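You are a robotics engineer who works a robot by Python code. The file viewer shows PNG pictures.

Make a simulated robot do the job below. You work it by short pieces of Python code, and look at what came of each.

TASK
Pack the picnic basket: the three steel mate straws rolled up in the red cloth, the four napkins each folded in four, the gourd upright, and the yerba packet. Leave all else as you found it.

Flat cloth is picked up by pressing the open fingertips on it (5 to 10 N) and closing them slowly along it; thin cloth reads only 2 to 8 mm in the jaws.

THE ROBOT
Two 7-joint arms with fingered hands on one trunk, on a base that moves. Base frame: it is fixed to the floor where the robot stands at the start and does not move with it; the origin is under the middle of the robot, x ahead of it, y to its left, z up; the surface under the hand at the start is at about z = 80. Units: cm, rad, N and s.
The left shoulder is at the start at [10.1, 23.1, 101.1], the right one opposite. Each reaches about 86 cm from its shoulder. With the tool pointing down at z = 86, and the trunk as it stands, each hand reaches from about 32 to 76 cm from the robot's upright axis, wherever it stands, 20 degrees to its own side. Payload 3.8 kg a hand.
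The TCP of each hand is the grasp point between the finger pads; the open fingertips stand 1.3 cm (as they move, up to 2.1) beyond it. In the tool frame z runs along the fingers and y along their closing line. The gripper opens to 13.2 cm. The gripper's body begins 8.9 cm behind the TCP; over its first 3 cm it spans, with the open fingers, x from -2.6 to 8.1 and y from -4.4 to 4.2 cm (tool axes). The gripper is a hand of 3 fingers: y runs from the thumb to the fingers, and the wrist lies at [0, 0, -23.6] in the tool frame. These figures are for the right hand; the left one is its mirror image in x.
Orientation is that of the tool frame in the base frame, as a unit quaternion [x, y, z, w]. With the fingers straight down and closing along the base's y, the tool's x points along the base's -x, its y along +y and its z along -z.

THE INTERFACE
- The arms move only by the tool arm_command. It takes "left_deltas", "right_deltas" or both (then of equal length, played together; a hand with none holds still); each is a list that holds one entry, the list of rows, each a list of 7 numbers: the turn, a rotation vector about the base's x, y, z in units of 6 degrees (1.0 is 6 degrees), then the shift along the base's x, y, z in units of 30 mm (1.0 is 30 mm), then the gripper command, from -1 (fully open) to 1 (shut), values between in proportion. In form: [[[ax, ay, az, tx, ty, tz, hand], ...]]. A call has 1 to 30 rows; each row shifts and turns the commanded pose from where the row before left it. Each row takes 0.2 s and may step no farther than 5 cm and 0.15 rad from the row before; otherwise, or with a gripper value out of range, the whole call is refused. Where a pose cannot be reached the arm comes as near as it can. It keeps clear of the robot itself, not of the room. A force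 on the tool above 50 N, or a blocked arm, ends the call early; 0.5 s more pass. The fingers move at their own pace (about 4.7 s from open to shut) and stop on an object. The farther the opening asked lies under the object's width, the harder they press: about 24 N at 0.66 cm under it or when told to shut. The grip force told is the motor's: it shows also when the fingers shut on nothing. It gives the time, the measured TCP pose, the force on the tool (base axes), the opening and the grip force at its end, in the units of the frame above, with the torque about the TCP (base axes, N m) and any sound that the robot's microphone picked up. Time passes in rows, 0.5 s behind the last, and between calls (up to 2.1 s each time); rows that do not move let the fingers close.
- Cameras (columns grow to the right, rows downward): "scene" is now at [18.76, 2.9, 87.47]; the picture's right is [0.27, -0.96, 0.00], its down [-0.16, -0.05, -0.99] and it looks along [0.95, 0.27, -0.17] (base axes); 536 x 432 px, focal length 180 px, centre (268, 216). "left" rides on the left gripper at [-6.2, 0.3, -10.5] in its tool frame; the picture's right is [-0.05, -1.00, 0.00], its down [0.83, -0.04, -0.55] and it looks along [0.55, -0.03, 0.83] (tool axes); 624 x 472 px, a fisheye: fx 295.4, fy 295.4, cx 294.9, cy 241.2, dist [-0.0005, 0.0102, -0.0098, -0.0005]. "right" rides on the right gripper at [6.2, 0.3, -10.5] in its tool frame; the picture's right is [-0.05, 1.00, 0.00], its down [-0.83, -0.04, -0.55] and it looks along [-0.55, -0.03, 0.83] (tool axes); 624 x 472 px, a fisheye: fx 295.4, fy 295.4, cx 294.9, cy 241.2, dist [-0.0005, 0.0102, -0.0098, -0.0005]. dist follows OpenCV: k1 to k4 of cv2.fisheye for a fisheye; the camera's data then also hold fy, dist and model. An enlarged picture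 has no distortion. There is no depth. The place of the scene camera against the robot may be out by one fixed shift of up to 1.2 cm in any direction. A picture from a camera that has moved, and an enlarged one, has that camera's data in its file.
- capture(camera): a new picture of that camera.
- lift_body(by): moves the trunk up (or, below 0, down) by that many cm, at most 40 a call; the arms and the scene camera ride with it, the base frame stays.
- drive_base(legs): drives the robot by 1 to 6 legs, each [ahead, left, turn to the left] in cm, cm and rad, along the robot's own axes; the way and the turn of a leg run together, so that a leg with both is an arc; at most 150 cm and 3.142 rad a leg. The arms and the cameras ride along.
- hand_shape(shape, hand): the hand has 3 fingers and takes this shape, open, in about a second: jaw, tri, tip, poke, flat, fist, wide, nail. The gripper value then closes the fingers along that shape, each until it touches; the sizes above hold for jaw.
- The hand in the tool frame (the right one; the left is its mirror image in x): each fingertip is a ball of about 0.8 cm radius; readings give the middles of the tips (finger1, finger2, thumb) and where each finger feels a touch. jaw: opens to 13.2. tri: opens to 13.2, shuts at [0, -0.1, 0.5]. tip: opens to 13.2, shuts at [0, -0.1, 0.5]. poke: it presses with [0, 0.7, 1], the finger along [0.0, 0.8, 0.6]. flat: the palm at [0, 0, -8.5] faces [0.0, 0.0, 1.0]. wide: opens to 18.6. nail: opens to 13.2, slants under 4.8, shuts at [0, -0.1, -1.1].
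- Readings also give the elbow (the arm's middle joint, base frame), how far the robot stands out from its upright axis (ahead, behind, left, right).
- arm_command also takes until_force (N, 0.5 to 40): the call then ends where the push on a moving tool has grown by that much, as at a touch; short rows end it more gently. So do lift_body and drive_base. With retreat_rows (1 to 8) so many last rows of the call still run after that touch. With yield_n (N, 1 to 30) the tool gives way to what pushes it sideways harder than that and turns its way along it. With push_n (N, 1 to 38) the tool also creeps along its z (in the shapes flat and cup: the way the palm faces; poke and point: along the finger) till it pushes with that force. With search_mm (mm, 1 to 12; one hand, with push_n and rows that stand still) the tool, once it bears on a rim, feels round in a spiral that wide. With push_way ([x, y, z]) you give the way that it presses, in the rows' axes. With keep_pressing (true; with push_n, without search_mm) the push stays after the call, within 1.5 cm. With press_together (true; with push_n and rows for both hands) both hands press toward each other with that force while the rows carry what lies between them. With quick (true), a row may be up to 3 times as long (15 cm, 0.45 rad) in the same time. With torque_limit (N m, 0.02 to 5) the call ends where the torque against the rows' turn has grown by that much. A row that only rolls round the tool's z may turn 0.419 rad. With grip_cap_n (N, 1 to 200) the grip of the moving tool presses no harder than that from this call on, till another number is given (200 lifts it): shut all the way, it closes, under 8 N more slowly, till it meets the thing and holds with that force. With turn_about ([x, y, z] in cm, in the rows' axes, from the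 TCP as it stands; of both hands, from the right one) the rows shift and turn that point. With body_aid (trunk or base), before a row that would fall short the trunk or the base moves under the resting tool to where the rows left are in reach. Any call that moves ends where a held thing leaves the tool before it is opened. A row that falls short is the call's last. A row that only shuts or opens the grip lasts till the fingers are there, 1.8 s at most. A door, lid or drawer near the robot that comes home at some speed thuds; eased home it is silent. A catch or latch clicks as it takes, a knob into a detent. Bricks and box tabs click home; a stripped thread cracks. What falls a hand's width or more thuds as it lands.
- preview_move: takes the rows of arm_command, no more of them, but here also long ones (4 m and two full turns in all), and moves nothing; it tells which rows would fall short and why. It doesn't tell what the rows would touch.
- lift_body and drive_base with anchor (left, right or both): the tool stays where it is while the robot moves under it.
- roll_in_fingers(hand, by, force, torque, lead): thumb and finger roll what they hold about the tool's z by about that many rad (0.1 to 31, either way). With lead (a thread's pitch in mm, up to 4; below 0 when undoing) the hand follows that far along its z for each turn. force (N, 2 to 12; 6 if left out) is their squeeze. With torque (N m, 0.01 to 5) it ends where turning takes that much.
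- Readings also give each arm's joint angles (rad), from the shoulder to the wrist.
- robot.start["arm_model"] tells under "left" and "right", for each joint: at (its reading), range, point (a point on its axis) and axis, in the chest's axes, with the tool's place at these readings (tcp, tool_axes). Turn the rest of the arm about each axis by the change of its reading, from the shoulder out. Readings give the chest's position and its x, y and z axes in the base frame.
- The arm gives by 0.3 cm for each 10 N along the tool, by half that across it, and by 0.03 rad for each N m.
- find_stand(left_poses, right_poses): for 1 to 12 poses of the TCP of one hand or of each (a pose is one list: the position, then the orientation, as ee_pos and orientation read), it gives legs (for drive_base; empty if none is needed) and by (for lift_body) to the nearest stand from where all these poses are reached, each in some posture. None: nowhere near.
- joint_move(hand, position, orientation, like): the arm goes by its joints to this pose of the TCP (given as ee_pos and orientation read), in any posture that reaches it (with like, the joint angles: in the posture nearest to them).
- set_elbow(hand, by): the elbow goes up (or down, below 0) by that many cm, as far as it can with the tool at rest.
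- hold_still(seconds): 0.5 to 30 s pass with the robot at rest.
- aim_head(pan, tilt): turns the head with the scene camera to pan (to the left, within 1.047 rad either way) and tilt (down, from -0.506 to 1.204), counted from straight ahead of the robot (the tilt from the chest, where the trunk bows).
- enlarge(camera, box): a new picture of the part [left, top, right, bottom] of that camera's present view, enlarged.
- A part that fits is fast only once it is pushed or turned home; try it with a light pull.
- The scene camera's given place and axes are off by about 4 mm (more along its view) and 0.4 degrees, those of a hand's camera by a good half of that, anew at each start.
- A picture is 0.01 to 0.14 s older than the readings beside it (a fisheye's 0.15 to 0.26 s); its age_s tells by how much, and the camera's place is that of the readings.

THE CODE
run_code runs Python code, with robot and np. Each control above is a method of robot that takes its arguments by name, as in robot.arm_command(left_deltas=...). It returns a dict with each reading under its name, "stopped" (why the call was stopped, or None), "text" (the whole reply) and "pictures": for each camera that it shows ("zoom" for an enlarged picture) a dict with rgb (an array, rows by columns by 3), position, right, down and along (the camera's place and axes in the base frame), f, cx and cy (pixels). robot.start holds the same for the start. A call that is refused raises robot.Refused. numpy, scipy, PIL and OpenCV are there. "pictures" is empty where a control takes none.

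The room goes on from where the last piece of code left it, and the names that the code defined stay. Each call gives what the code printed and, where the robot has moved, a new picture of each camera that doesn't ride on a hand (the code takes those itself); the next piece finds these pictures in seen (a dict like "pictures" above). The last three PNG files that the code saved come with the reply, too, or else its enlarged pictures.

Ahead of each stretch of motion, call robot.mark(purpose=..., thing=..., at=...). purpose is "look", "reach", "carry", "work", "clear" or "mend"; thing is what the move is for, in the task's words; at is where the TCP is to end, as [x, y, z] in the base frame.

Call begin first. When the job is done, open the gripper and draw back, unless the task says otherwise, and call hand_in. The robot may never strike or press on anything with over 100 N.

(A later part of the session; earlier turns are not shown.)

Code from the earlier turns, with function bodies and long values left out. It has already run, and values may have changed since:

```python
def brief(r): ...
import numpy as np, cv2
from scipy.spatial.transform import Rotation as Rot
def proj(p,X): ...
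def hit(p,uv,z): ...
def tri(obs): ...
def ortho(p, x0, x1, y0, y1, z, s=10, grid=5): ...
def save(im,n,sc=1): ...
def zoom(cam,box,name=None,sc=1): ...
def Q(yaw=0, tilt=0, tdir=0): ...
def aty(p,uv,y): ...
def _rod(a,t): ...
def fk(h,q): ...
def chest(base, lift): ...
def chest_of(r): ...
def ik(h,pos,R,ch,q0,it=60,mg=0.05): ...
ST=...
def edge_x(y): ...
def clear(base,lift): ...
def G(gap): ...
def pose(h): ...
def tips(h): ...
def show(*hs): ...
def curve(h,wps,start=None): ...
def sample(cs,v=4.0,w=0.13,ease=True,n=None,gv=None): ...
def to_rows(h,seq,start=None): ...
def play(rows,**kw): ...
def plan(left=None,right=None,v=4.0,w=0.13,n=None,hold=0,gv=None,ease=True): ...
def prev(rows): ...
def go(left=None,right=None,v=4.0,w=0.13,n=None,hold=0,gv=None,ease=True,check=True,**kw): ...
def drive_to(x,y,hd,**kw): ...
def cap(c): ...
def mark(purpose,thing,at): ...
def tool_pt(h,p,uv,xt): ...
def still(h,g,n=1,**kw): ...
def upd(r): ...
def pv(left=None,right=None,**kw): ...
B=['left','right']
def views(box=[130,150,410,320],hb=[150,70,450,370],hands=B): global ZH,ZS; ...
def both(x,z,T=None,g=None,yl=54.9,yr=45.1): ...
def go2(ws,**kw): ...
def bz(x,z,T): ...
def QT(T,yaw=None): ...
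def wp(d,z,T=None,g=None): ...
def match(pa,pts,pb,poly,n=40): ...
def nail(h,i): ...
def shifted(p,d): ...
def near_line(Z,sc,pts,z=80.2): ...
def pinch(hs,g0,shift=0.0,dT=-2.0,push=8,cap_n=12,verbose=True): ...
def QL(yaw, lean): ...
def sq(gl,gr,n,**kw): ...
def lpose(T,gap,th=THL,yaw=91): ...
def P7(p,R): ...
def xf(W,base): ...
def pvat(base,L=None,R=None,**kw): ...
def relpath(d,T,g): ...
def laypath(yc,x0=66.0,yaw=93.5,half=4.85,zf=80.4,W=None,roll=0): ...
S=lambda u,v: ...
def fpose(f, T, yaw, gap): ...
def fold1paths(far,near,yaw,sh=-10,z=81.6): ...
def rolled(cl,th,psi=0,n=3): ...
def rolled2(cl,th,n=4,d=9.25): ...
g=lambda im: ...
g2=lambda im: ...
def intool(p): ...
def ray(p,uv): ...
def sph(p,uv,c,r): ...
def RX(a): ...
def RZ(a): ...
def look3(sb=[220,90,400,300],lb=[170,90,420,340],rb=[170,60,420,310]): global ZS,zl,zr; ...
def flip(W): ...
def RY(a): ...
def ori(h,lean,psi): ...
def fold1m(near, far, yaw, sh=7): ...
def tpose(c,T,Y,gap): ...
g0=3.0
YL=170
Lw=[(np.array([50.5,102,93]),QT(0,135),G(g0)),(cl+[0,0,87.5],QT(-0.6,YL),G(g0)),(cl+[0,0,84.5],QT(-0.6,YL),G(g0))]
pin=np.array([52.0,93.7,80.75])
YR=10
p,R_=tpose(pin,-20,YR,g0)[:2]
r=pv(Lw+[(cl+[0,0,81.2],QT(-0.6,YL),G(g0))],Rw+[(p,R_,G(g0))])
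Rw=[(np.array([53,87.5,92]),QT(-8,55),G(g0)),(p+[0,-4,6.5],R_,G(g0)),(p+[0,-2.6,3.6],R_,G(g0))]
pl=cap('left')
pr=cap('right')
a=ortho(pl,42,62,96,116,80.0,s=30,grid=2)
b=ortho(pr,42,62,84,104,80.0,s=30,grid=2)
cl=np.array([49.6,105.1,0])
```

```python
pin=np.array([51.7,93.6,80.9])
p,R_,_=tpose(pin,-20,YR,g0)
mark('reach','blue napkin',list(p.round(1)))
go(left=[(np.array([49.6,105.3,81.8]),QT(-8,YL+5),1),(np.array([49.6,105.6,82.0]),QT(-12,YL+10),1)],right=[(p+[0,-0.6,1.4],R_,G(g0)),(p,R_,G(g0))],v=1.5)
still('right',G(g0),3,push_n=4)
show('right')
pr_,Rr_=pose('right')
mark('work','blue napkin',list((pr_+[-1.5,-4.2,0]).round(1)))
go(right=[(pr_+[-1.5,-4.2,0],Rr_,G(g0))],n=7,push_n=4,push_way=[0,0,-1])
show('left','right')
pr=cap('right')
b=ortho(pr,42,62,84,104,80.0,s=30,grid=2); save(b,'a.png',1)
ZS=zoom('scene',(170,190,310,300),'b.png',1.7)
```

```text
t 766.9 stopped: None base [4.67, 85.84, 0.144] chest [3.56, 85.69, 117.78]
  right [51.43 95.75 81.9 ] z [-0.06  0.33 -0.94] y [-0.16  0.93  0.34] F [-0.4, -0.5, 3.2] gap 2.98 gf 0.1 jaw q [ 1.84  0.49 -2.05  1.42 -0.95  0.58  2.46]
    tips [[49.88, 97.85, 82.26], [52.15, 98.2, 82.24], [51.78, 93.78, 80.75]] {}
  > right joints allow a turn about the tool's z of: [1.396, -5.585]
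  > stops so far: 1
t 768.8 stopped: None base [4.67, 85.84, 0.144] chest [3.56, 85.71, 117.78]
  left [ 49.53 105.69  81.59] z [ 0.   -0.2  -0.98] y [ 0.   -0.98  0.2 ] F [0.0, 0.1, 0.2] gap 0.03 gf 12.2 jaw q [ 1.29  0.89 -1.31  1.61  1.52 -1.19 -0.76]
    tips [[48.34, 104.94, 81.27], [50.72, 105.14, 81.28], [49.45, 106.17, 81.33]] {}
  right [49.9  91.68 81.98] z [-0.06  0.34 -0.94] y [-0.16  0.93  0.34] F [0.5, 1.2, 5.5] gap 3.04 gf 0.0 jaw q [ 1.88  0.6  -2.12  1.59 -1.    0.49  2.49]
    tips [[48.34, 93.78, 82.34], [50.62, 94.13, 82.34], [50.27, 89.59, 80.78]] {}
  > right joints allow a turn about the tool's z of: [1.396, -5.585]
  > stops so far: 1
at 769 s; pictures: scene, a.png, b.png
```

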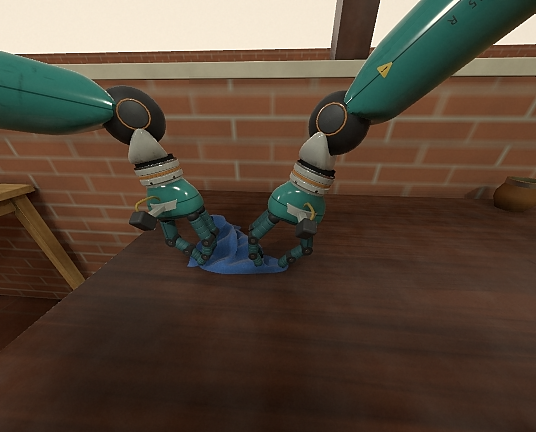

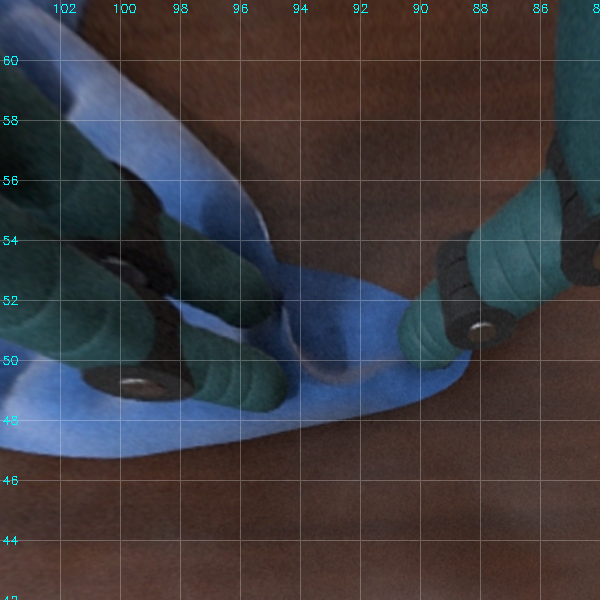

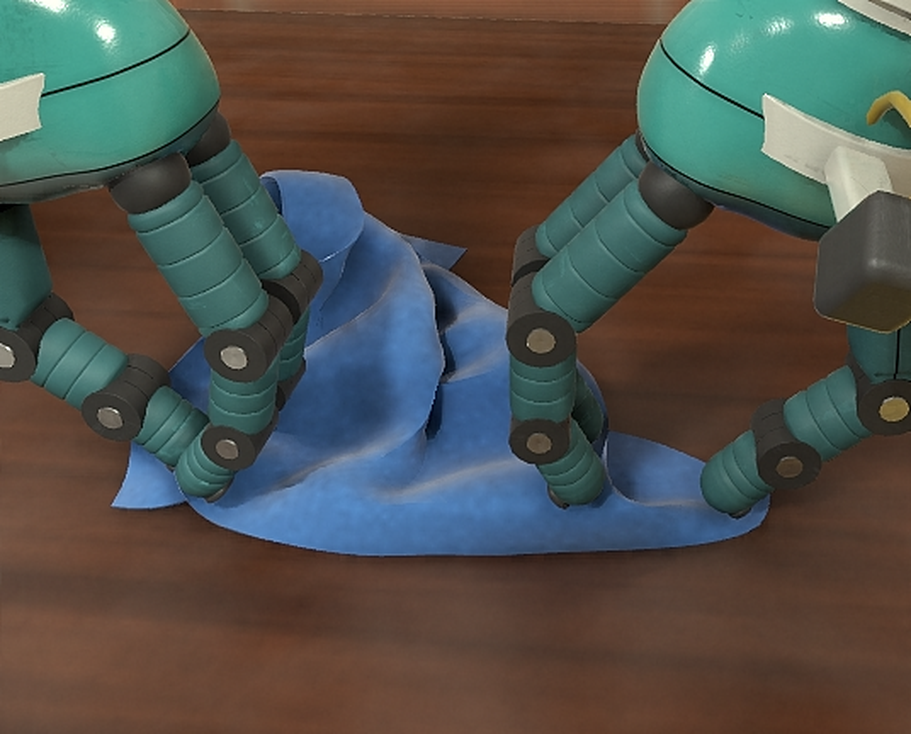

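```python
th=np.array(tips('right')[2]); th[2]=80.8
W=[tpose(th,-10,12,g0),tpose(th,-1.5,13,g0)]
mark('work','blue napkin',list(W[-1][0].round(1)))
pl_,Rl_=pose('left')
go(left=[(pl_+[0,-0.4,0.1],Rl_,1),(pl_+[0,-0.9,0.2],QT(-6,182),1)],right=W,n=4)
pinch('right',g0,shift=-0.3,dT=-3,push=9)
show('left','right')
look3((170,190,310,300),(170,90,420,340),(170,90,420,340))
```

```text
press {'right': (9.5, -0.03, 2.57)}
t 773.6 stopped: None base [4.67, 85.84, 0.144] chest [3.54, 85.7, 117.81]
  left [ 49.54 104.74  81.8 ] z [ 0.   -0.1  -0.99] y [ 0.03 -0.99  0.1 ] F [0.6, -1.4, 0.3] gap 0.03 gf 12.2 jaw q [ 1.35  0.83 -1.36  1.61  1.45 -1.26 -0.62]
    tips [[48.37, 103.99, 81.4], [50.75, 104.26, 81.43], [49.44, 105.24, 81.59]] {}
  right [49.71 92.4  80.92] z [-0.02  0.08 -1.  ] y [-0.23  0.97  0.08] F [-0.1, 0.7, 9.8] gap 0.99 gf 11.7 jaw q [ 1.97  0.37 -2.2   1.46 -1.    0.67  2.6 ]
    tips [[48.35, 92.9, 80.69], [50.69, 93.41, 80.63], [49.84, 91.74, 80.72]] {}
  > right joints allow a turn about the tool's z of: [0.873, -5.76]
  > stops so far: 1
at 774 s; pictures: scene, a.png, b.png
```

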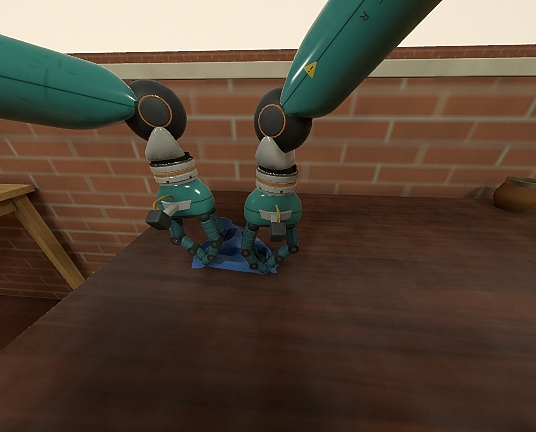

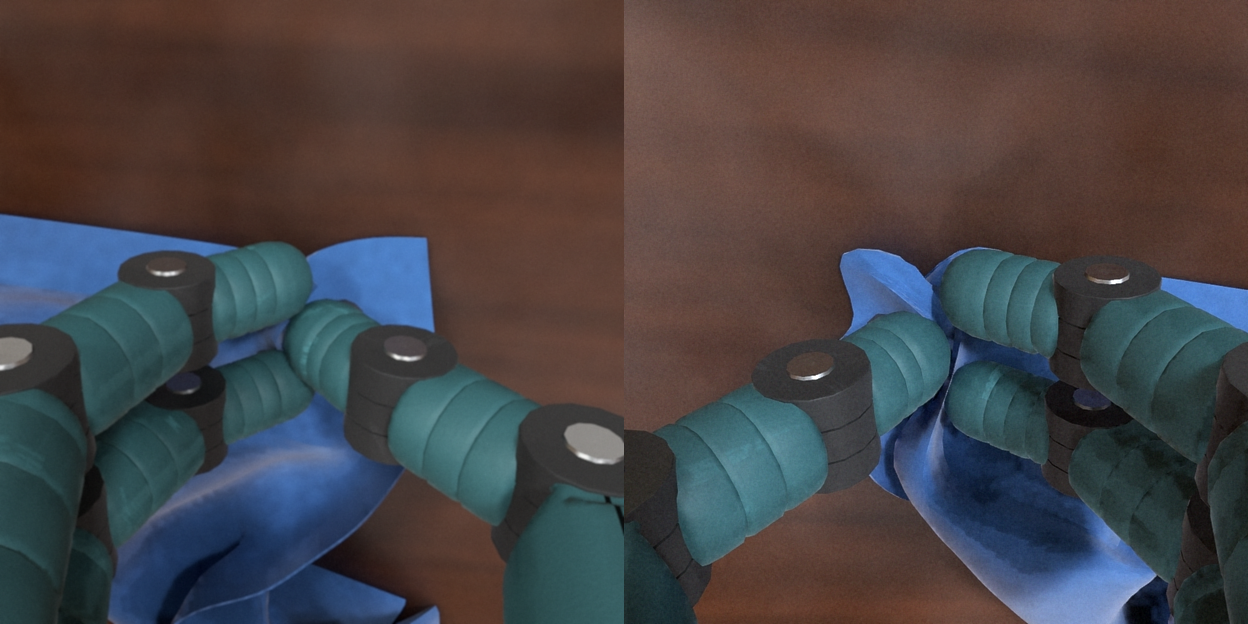

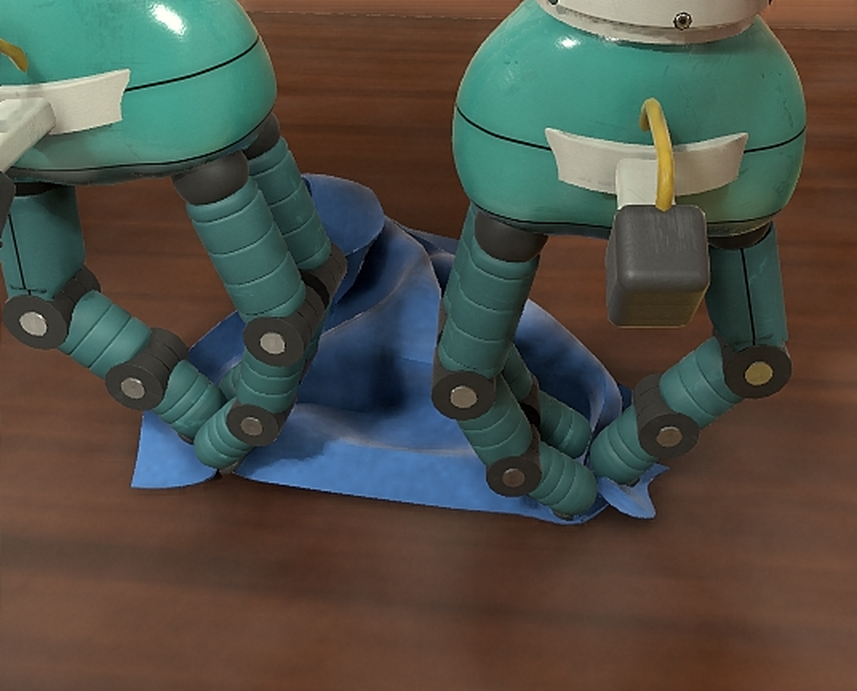

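```python
b0=np.array(ST['robot x, y, heading']); HD=np.degrees(b0[2])
U=np.array([np.cos(b0[2]),np.sin(b0[2]),0]); V=np.array([-np.sin(b0[2]),np.cos(b0[2]),0])
def PR(xr,yr,z): return np.array([b0[0],b0[1],0])+U*xr+V*yr+[0,0,z]
def pair(xr,yr,z,half,lean=0,gg=1,T=-3):
    RL=Rot.from_rotvec(V*np.radians(-lean))
    return (PR(xr,yr+half,z),RL*QT(T,180+HD),gg),(PR(xr,yr-half,z),RL*QT(T,HD),gg)
ws=[pair(46.5,6.1,84,6.05),pair(49,6,91,6.0),pair(53,5.5,100,6.0),pair(55,5,106.5,6.0)]
print(pv([w[0] for w in ws],[w[1] for w in ws]))
mark('work','blue napkin',list(ws[-1][0][0].round(1)))
go2(ws,v=2.2)
show('left','right')
ZS=zoom('scene',(150,60,370,290),'b.png',1.7)
```

```text
(9, ['every row is in reach'])
t 776.8 stopped: None base [4.67, 85.84, 0.144] chest [3.64, 85.71, 117.77]
  left [ 57.57 104.62 106.54] z [ 0.   -0.05 -1.  ] y [ 0.15 -0.99  0.05] F [0.2, -0.6, 0.2] gap 0.03 gf 11.2 jaw q [ 1.78  0.75 -1.2   1.22  1.72 -1.7  -0.7 ]
    tips [[56.49, 103.76, 106.11], [58.82, 104.3, 106.14], [57.41, 105.11, 106.35]] {}
  right [ 59.22  92.66 106.14] z [-0.01  0.06 -1.  ] y [-0.14  0.99  0.06] F [-0.3, 0.1, -0.2] gap 0.0 gf 12.2 jaw q [ 2.21  0.49 -1.99  1.03 -0.75  1.32  2.33]
    tips [[58.03, 92.62, 105.81], [60.34, 93.47, 105.67], [59.28, 92.2, 105.83]] {}
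  > left joints allow a turn about the tool's z of: [2.269, -3.665]
  > right joints allow a turn about the tool's z of: [0.873, -5.411]
  > stops so far: 1
at 777 s; pictures: scene, b.png
```

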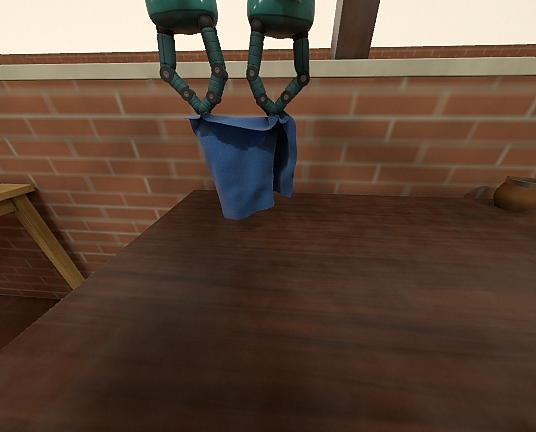

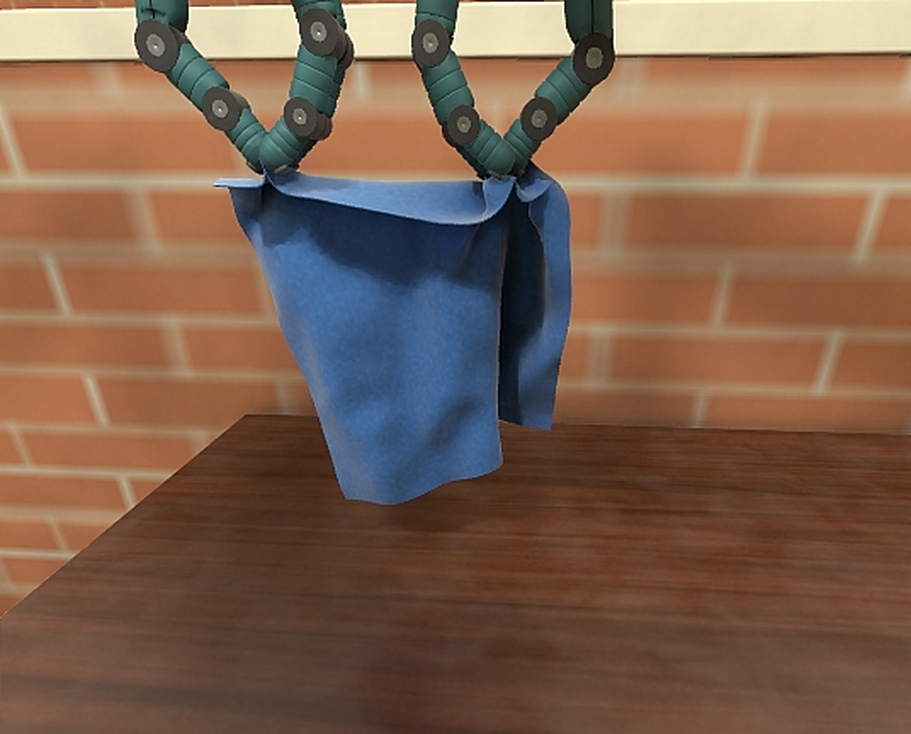

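```python
pl=cap('left'); pr=cap('right')
im=np.hstack([pl['rgb'],pr['rgb']]); save(im,'c.png',1)
look3((180,100,320,230),(130,20,430,320),(160,20,460,320))
```

```text
at 779 s; pictures: c.png, a.png, b.png
```

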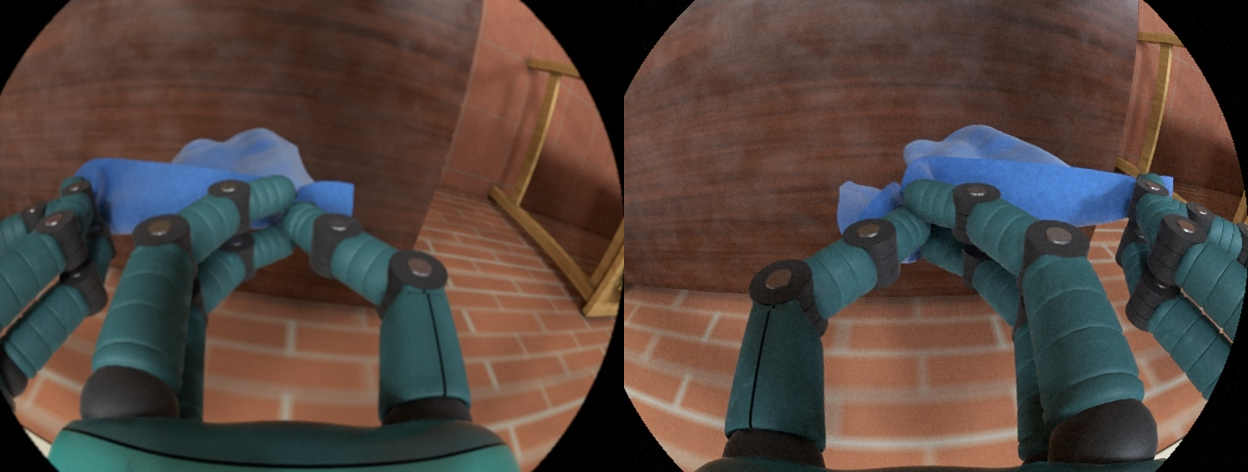

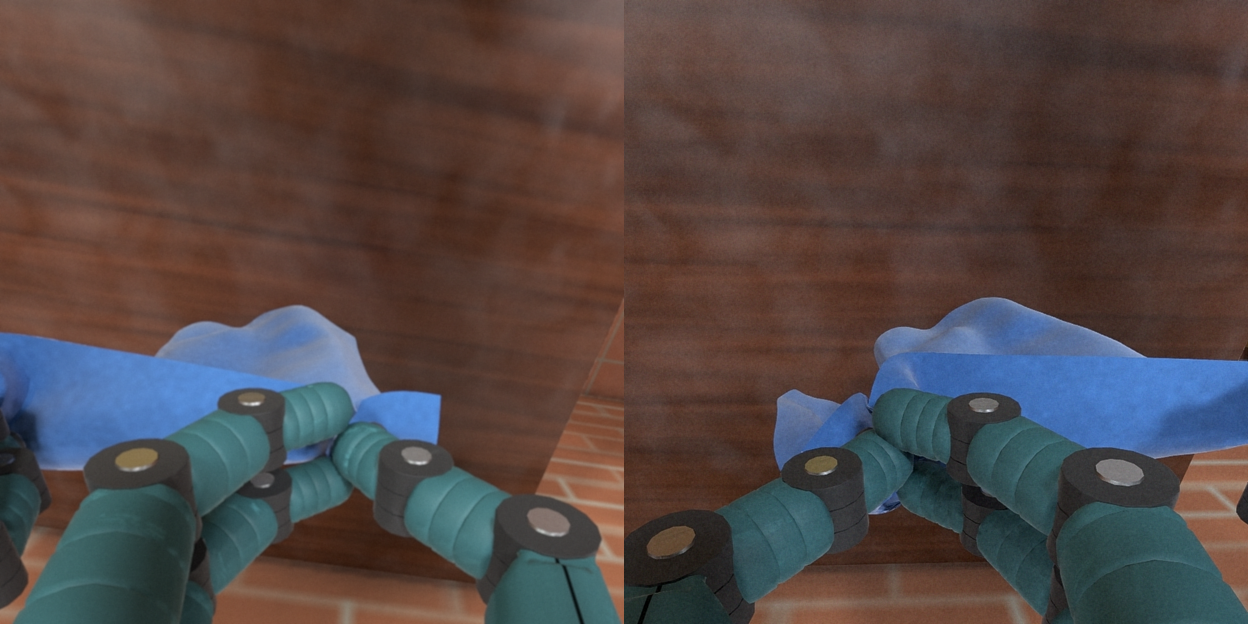

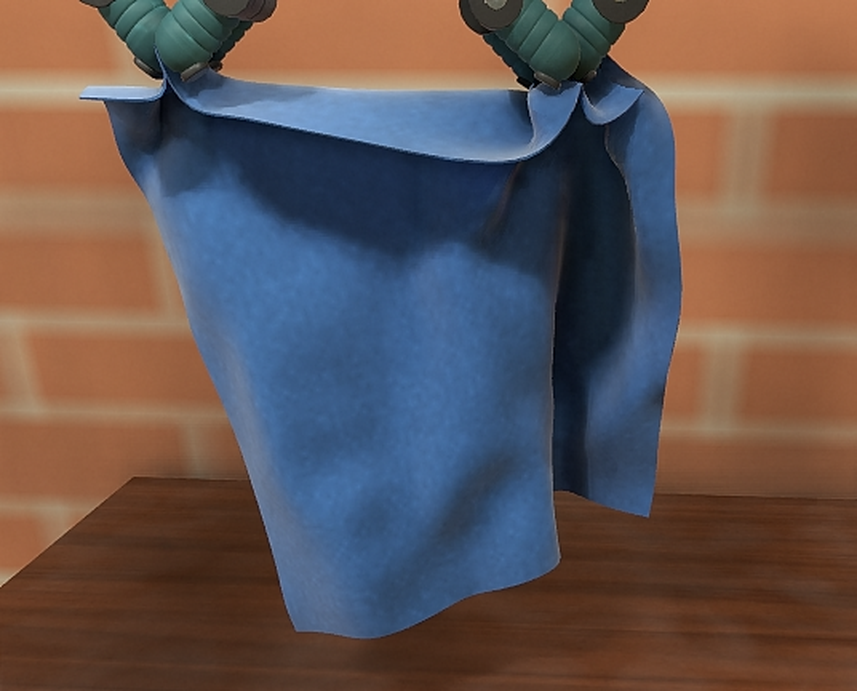

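```python
ws=[pair(56,5,103.2,6.05),pair(54,5,100.3,6.1),pair(49.5,5,96.0,6.1),pair(44.5,5,91.0,6.1)]
ws2=[pair(39,5,86.0,6.1),pair(35.3,5,83.2,6.1),pair(33,5,82.2,6.1)]
print(pv([w[0] for w in ws+ws2],[w[1] for w in ws+ws2]))
mark('work','blue napkin',list(ws2[-1][0][0].round(1)))
go2(ws+ws2,v=1.9)
show('left','right')
ZS=zoom('scene',(130,170,370,350),'b.png',1.7)
pl=cap('left'); pr=cap('right')
im=np.hstack([pl['rgb'],pr['rgb']]); save(im,'a.png',1)
```

```text
(10, ['every row is in reach'])
t 783.7 stopped: None base [4.67, 85.84, 0.144] chest [3.6, 85.7, 117.81]
  left [ 35.69 101.59  82.09] z [ 0.01 -0.05 -1.  ] y [ 0.14 -0.99  0.05] F [0.2, -0.7, 0.3] gap 0.03 gf 12.2 jaw q [ 1.3   0.91 -1.43  2.16  1.23 -1.33 -0.01]
    tips [[34.61, 100.73, 81.65], [36.94, 101.27, 81.7], [35.54, 102.08, 81.9]] {}
  right [37.51 89.47 82.09] z [-0.01  0.05 -1.  ] y [-0.14  0.99  0.05] F [-0.1, 0.3, 0.4] gap 0.0 gf 12.1 jaw q [ 2.33  0.17 -2.46  1.96 -0.95  0.21  3.02]
    tips [[36.32, 89.43, 81.76], [38.63, 90.28, 81.62], [37.57, 89.01, 81.78]] {}
  > left joints allow a turn about the tool's z of: [3.142, -3.316]
  > right joints allow a turn about the tool's z of: [0.873, -6.283]
  > stops so far: 1
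at 784 s; pictures: scene, b.png, a.png
```

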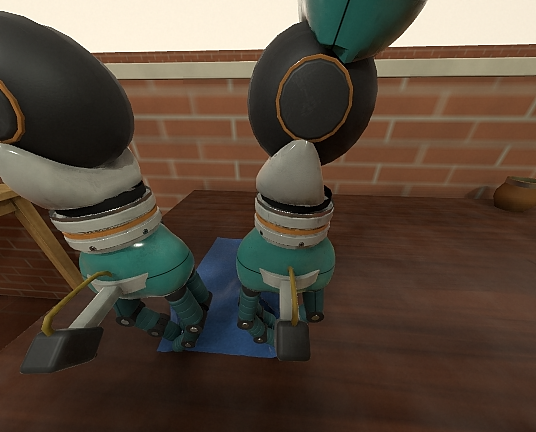

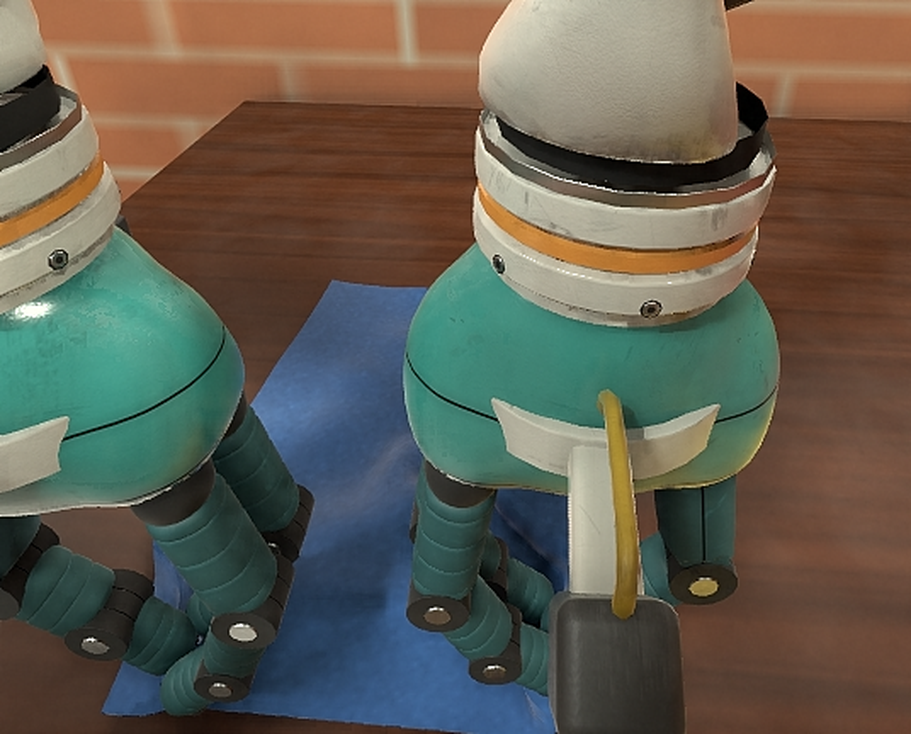

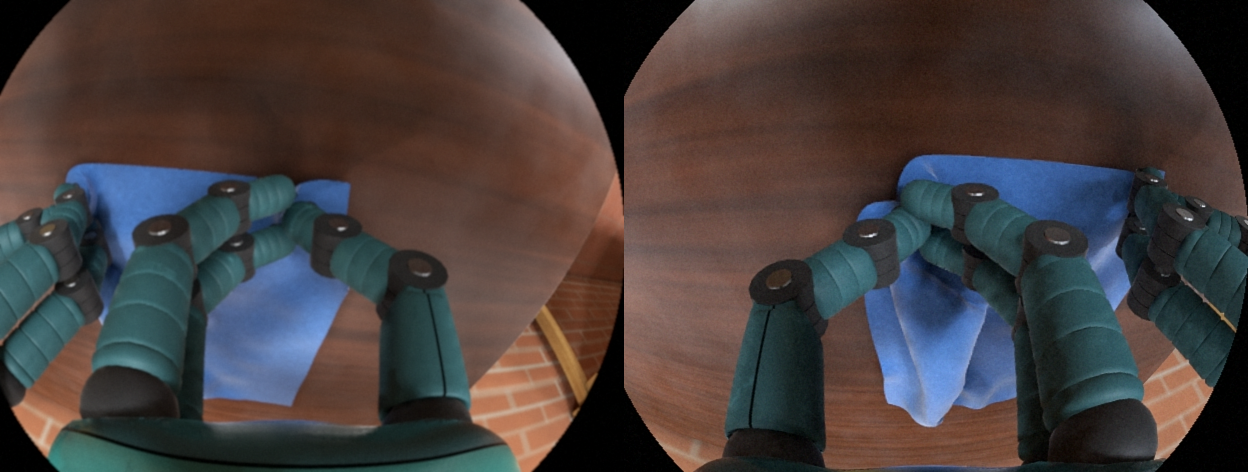

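```python
mark('work','blue napkin',list(PR(33,-3,81.2).round(1)))
go2([pair(33,5,81.35,6.05,T=-1)],n=2)
n=8; rows={}
for h,s,gend in (('left',1,1.8),('right',-1,4.2)):
    d=V*s*gend/2/n
    rows[h]=[[0,0,0,0,0,0,1]]+[[0,0,0]+[float(x/3) for x in d]+[G(gg)] for gg in np.linspace(0,gend,n+1)[1:]]+[[0,0,0,0,0,0,G(gend)]]
play(rows,push_n=3)
show('left','right')
pl=cap('left'); pr=cap('right')
im=np.hstack([pl['rgb'],pr['rgb']]); save(im,'a.png',1)
```

```text
t 787.4 stopped: None base [4.67, 85.84, 0.144] chest [3.59, 85.69, 117.81]
  left [ 35.59 102.39  81.24] z [ 0.01 -0.02 -1.  ] y [ 0.14 -0.99  0.02] F [0.4, -0.7, 2.1] gap 1.92 gf 0.1 jaw q [ 1.29  0.91 -1.45  2.15  1.21 -1.33 -0.02]
    tips [[34.61, 100.51, 80.76], [37.03, 100.94, 80.85], [35.34, 104.13, 80.79]] {'left_touch': [None, None, [-0.51, -1.98, 1.46]]}
  right [37.73 87.42 81.45] z [-0.    0.02 -1.  ] y [-0.15  0.99  0.02] F [-0.2, 0.1, 0.2] gap 4.19 gf 0.2 jaw q [ 2.35  0.13 -2.52  1.98 -0.88  0.17  2.95]
    tips [[36.17, 90.23, 80.96], [38.54, 90.51, 80.88], [38.15, 84.39, 81.0]] {}
  > left joints allow a turn about the tool's z of: [3.142, -3.316]
  > right joints allow a turn about the tool's z of: [0.349, -6.283]
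  > stops so far: 1
at 788 s; pictures: scene, a.png
```

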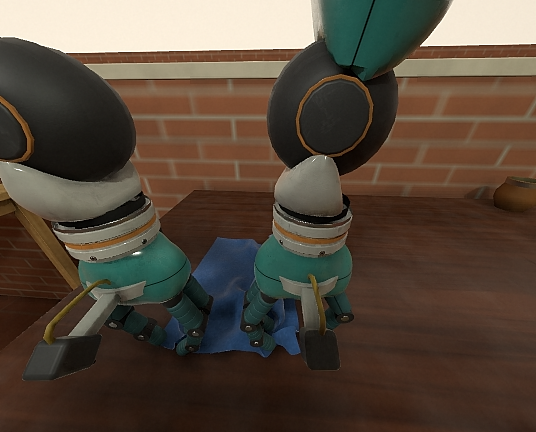

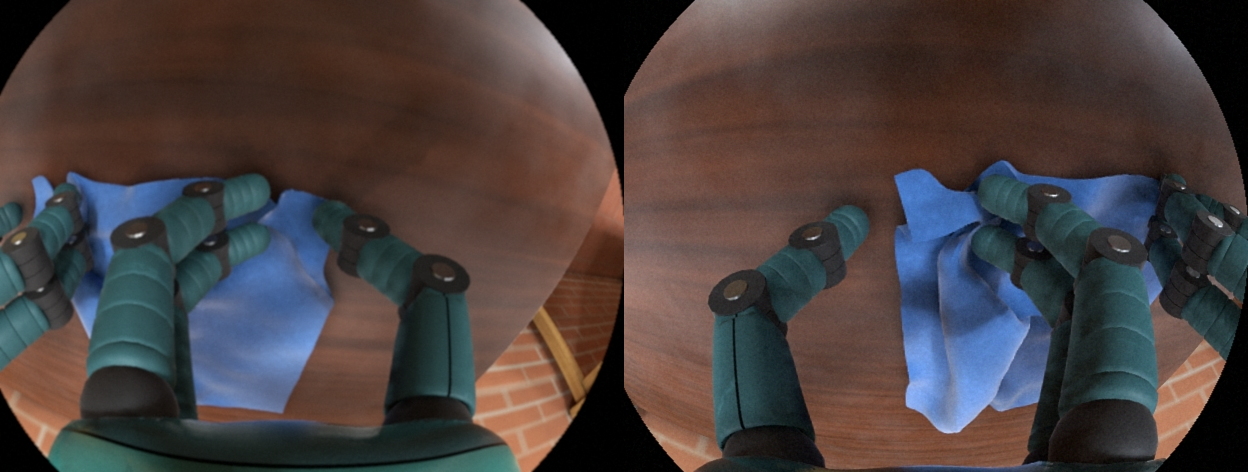

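```python
mark('clear','blue napkin',list(PR(42,20,93).round(1)))
L=[(pose('left')[0]+[0,0,3],QT(-1,180+HD),G(2.2)),(PR(38,16,90),QT(0,165+HD),G(3)),(PR(42,19,94),QT(0,140+HD),G(3.5))]
R=[(pose('right')[0]+[0,0,3],QT(-1,HD),G(4.2)),(PR(38,-7,90),QT(0,15+HD),G(3.9)),(PR(42,-11,94),QT(0,40+HD),G(3.5))]
go(L,R,v=3)
show('left','right')
ZS=zoom('scene',(130,200,370,380),'b.png',1.7)
pl=cap('left'); pr=cap('right')
a=ortho(pl,30,66,78,110,80.0,s=19,grid=5); b=ortho(pr,30,66,78,110,80.0,s=19,grid=5)
save(np.hstack([a,b]),'a.png',1)
```

```text
t 789.9 stopped: None base [4.67, 85.84, 0.144] chest [3.59, 85.7, 117.81]
  left [ 43.58 110.6   93.9 ] z [-0.  0. -1.] y [-0.53 -0.85 -0.  ] F [0.4, -0.2, 0.4] gap 3.47 gf 0.1 jaw q [ 1.5   1.13 -1.29  1.97  1.59 -1.46 -1.11]
    tips [[41.24, 109.16, 93.46], [43.26, 107.84, 93.39], [44.96, 112.85, 93.43]] {}
  right [47.82 80.97 93.95] z [ 0.  0. -1.] y [-0.75  0.67  0.  ] F [-0.2, -0.1, -0.1] gap 3.53 gf 0.1 jaw q [ 2.3   0.75 -2.28  1.89 -1.    0.78  1.96]
    tips [[45.05, 81.78, 93.4], [46.66, 83.62, 93.44], [49.81, 79.24, 93.6]] {}
  > left joints allow a turn about the tool's z of: [1.745, -4.014]
  > right joints allow a turn about the tool's z of: [1.396, -5.061]
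  > stops so far: 1
at 790 s; pictures: scene, b.png, a.png
```

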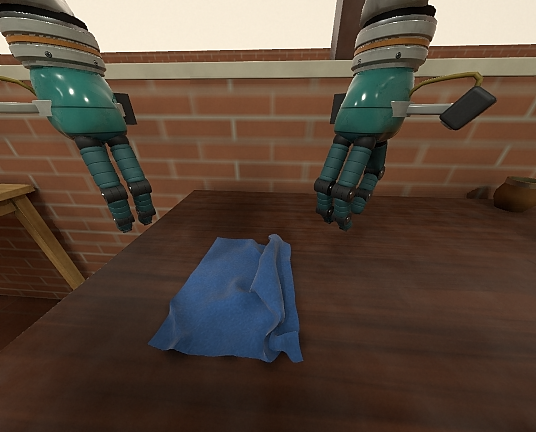

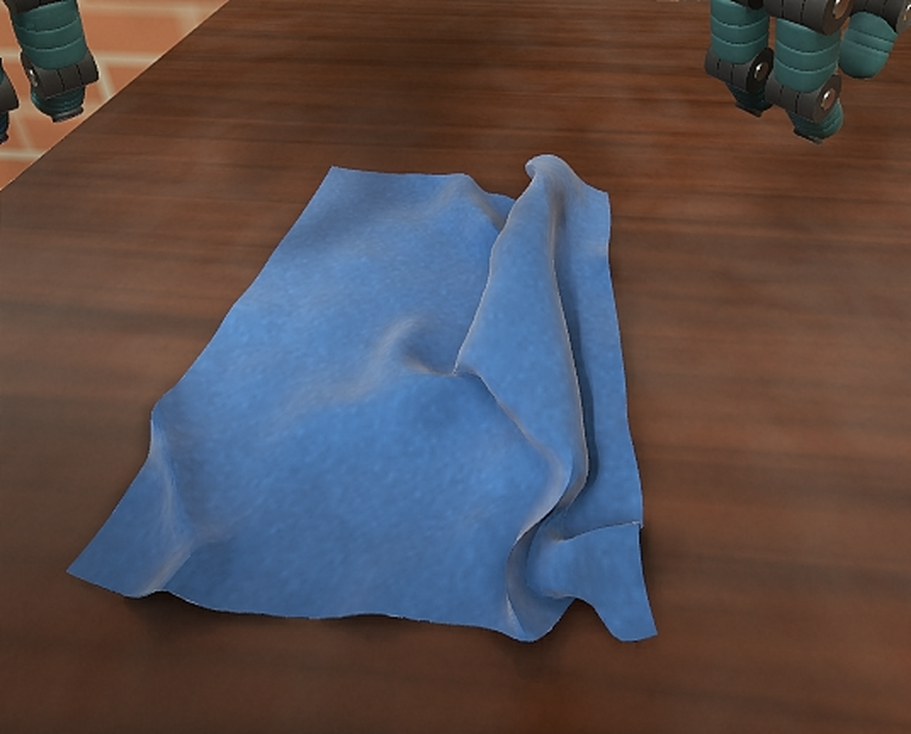

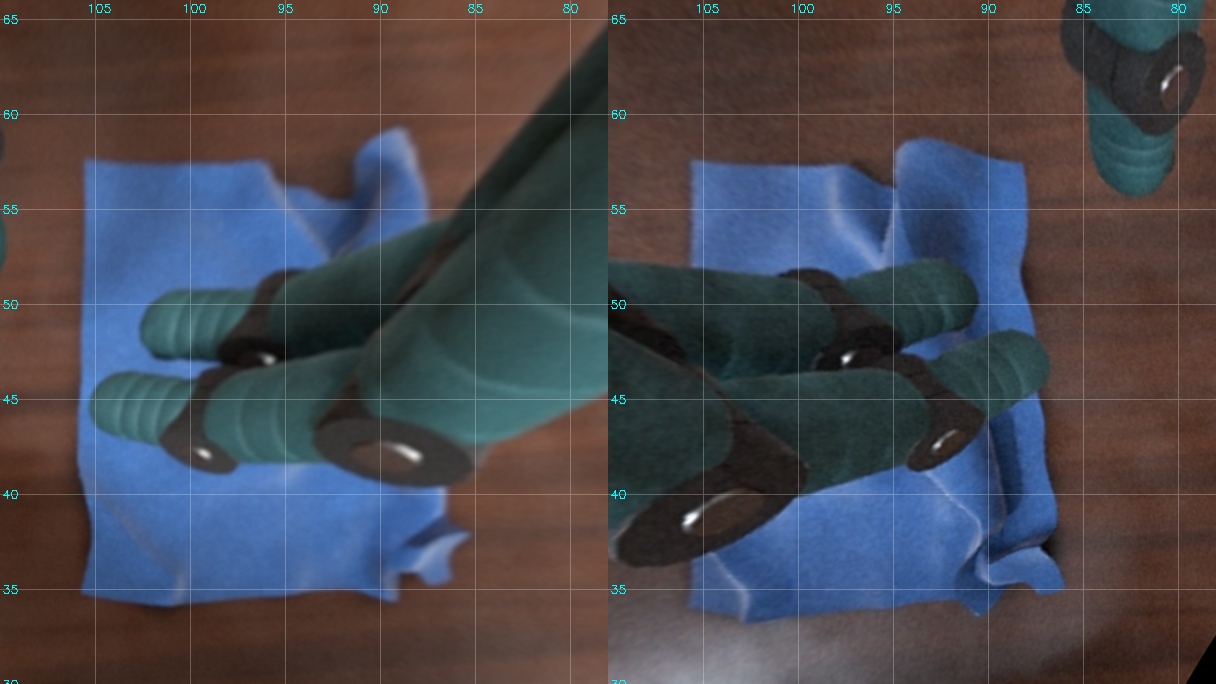

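```python
for n,uv in dict(e1=(638,480),e2=(628,390),e3=(610,260),e4=(609,195),r1=(595,480),r2=(585,390),r3=(563,260),nl=(67,572),fl=(333,167),nr=(657,633)).items():
    print(n,hit(ZS,np.array(uv)/1.7,80.0).round(1))
for n,uv in dict(t1=(587,480),t2=(575,390),t3=(553,260)).items():
    print(n,hit(ZS,np.array(uv)/1.7,81.5).round(1))
GW=12
Lw=[(np.array([45,106,90]),QT(0,115),G(8)),(np.array([46,102.5,85]),QT(0,92),G(GW)),(np.array([46,102.5,82.6]),QT(0,92),G(GW))]
Rw=[(np.array([47.3,84,90]),QT(0,78),G(8)),(np.array([47,86.8,85]),QT(0,99),G(GW)),(np.array([47,87.5,82.6]),QT(0,99),G(GW))]
print(pv(Lw,Rw))
```

```text
e1 [41.5 86.8 80. ]
e2 [45.4 87.2 80. ]
e3 [53.2 88.3 80. ]
e4 [58.8 88.5 80. ]
r1 [41.3 88.4 80. ]
r2 [45.1 89.1 80. ]
r3 [52.9 90.7 80. ]
nl [ 35.5 105.9  80. ]
fl [ 59.2 106.1  80. ]
nr [36.6 86.2 80. ]
t1 [40.3 88.7 81.5]
t2 [43.9 89.5 81.5]
t3 [51.2 91.1 81.5]
(10, ['every row is in reach'])
at 790 s; pictures: scene
```

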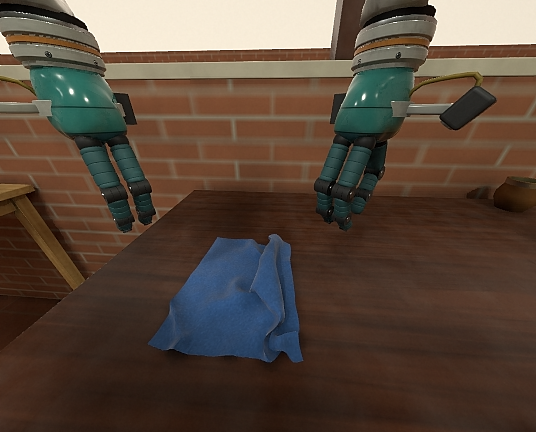

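```python
Rw=[(np.array([47.3,84,90]),QT(0,78),G(8)),(np.array([47,86.8,85]),QT(0,102),G(GW)),(np.array([46.9,87.7,82.6]),QT(0,102),G(GW))]
mark('reach','blue napkin',[46.9,87.9,81.2])
go(Lw,Rw,v=3)
show('left','right')
pl=cap('left'); pr=cap('right')
a=ortho(pl,30,66,78,110,80.0,s=19,grid=5); b=ortho(pr,30,66,78,110,80.0,s=19,grid=5)
save(np.hstack([a,b]),'a.png',1)
ZS=zoom('scene',(130,200,370,380),'b.png',1.7)
```

```text
t 792.4 stopped: None base [4.67, 85.84, 0.144] chest [3.63, 85.7, 117.78]
  left [ 45.96 102.58  82.63] z [ 0.01  0.   -1.  ] y [-1.   -0.03 -0.01] F [0.5, -0.5, 0.1] gap 11.78 gf 0.1 jaw q [ 1.41  0.8  -1.43  1.77  1.38 -1.33 -1.97]
    tips [[39.15, 103.56, 82.16], [39.21, 101.14, 82.11], [52.81, 102.79, 82.3]] {}
  right [46.96 87.74 82.56] z [ 0.01 -0.   -1.  ] y [-0.98 -0.21 -0.01] F [0.0, -0.3, -0.1] gap 11.87 gf 0.1 jaw q [ 2.    0.5  -2.16  1.7  -1.26  0.74  1.29]
    tips [[40.53, 85.12, 82.08], [40.01, 87.49, 81.9], [53.79, 89.18, 82.24]] {}
  > left joints allow a turn about the tool's z of: [1.047, -5.236]
  > right joints allow a turn about the tool's z of: [2.269, -4.363]
  > stops so far: 1
at 792 s; pictures: scene, a.png, b.png
```

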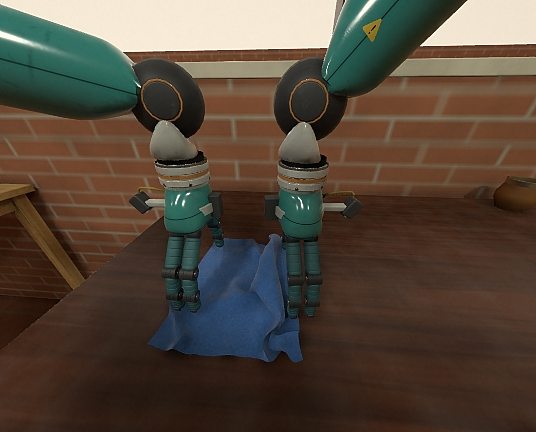

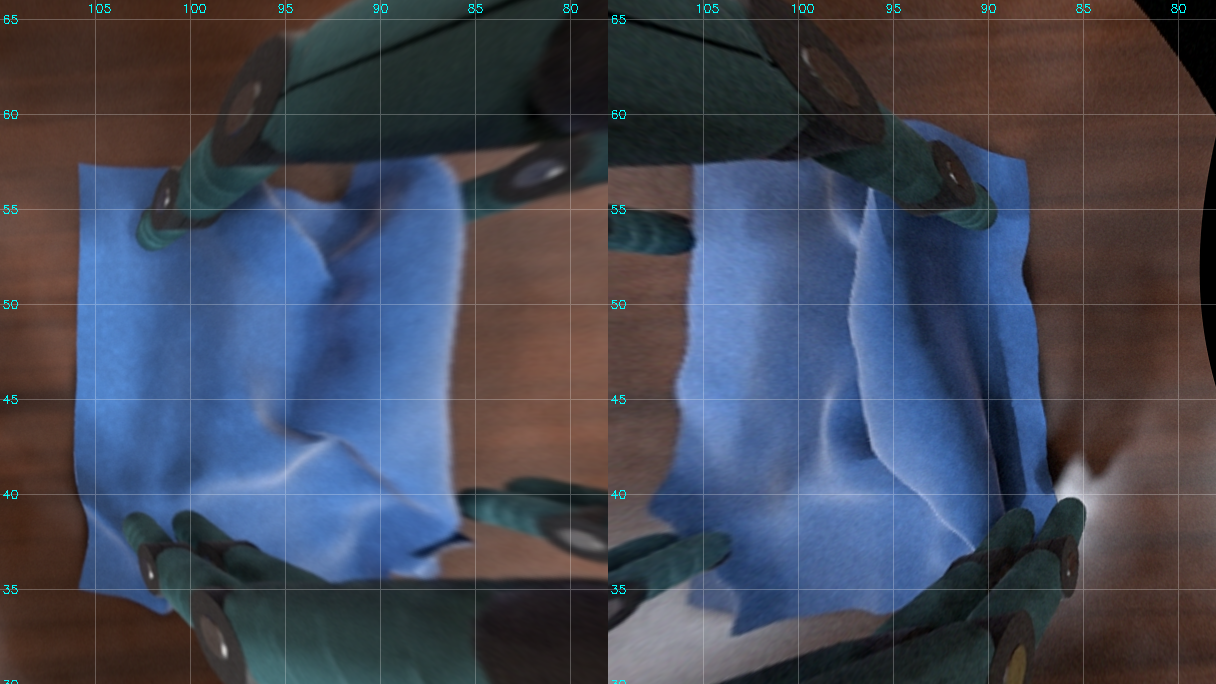

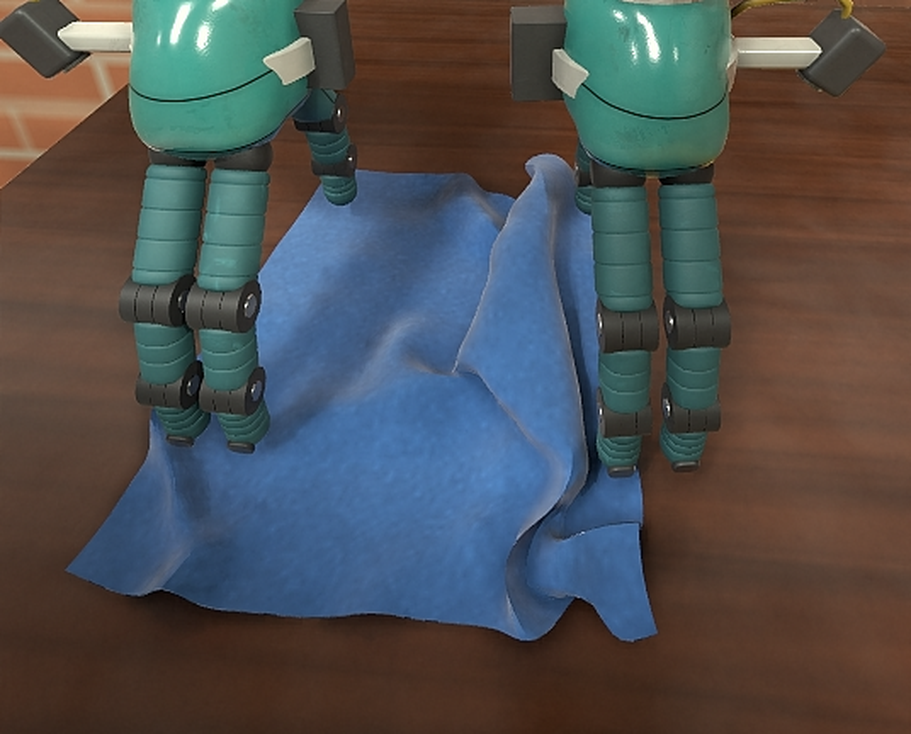

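```python
mark('work','blue napkin',[46.9,82.2,81.1])
go([(np.array([46,102.6,81.2]),QT(-0.9,92),G(GW))],[(np.array([46.9,88.0,81.2]),QT(-1.5,102),G(GW))],n=2)
t0={h:np.array(ST[h+'_wrist_torque']) for h in B}
still(B,G(GW),3,push_n=6)
show('left','right'); print({h:ST[h+'_wrist_torque'] for h in B})
```

```text
t 794.4 stopped: None base [4.67, 85.84, 0.144] chest [3.49, 85.68, 117.78]
  left [ 46.01 102.52  81.03] z [-0.01 -0.   -1.  ] y [-1.   -0.04  0.01] F [0.2, 0.7, 6.4] gap 11.87 gf 0.0 jaw q [ 1.39  0.78 -1.44  1.73  1.37 -1.31 -1.99]
    tips [[39.19, 103.46, 80.65], [39.26, 101.04, 80.6], [52.98, 102.78, 80.56]] {}
  right [46.84 88.05 81.04] z [-0.02  0.   -1.  ] y [-0.98 -0.21  0.02] F [-1.1, -0.1, 5.8] gap 11.97 gf 0.0 jaw q [ 1.95  0.48 -2.15  1.65 -1.24  0.75  1.25]
    tips [[40.39, 85.44, 80.73], [39.88, 87.81, 80.57], [53.67, 89.47, 80.56]] {}
  > left joints allow a turn about the tool's z of: [1.047, -5.411]
  > right joints allow a turn about the tool's z of: [2.269, -4.189]
  > stops so far: 1
{'left': [0.06, -0.14, 0.01], 'right': [0.07, -0.42, 0.0]}
at 794 s; pictures: scene
```

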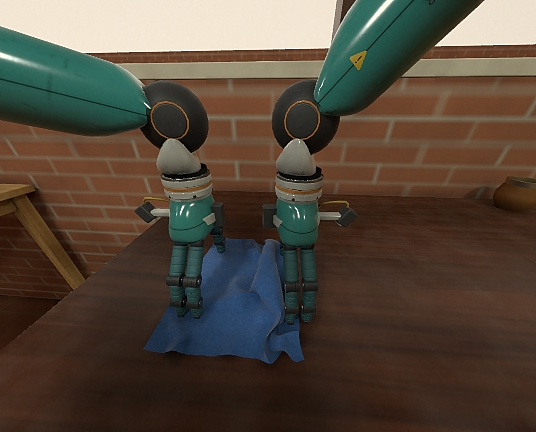

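```python
go(right=[(np.array([46.9,88.0,81.03]),QT(-0.55,102),G(GW))],n=2,hold=1,push_n=6)
print(ST['right_wrist_force'],ST['right_wrist_torque'])
tq=ST['right_wrist_torque'][1]; f=ST['right_wrist_force'][2]
cop=-tq/f*100; T=-0.55+0.6*cop/7
print(cop,T)
go(right=[(np.array([46.8,82.4,pose('right')[0][2]]),QT(T,97.5),G(GW))],n=9,push_n=6)
show('left','right'); print({h:ST[h+'_wrist_torque'] for h in B})
ZS=zoom('scene',(130,200,370,380),'b.png',1.7)
```

```text
[-0.4, 1.0, 5.3] [0.08, -0.12, 0.01]
2.2641509433962264 -0.35592991913746636
t 797.4 stopped: None base [4.67, 85.84, 0.144] chest [3.51, 85.69, 117.78]
  left [ 46.05 102.52  81.05] z [-0.01 -0.   -1.  ] y [-1.   -0.04  0.01] F [0.0, 0.0, 5.8] gap 11.97 gf 0.1 jaw q [ 1.39  0.78 -1.44  1.73  1.37 -1.31 -1.99]
    tips [[39.16, 103.52, 80.58], [39.24, 101.04, 80.59], [52.98, 102.68, 80.58]] {}
  right [46.9  82.52 81.04] z [-0.01 -0.   -1.  ] y [-0.99 -0.14  0.01] F [-0.2, 1.6, 5.9] gap 11.97 gf 0.1 jaw q [ 1.98  0.6  -2.23  1.78 -1.33  0.67  1.34]
    tips [[40.29, 80.38, 80.65], [39.96, 82.79, 80.56], [53.78, 83.52, 80.58]] {}
  > right joints allow a turn about the tool's z of: [1.92, -4.363]
  > stops so far: 1
{'left': [0.09, -0.22, 0.02], 'right': [0.07, -0.22, 0.05]}
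at 797 s; pictures: scene, b.png
```

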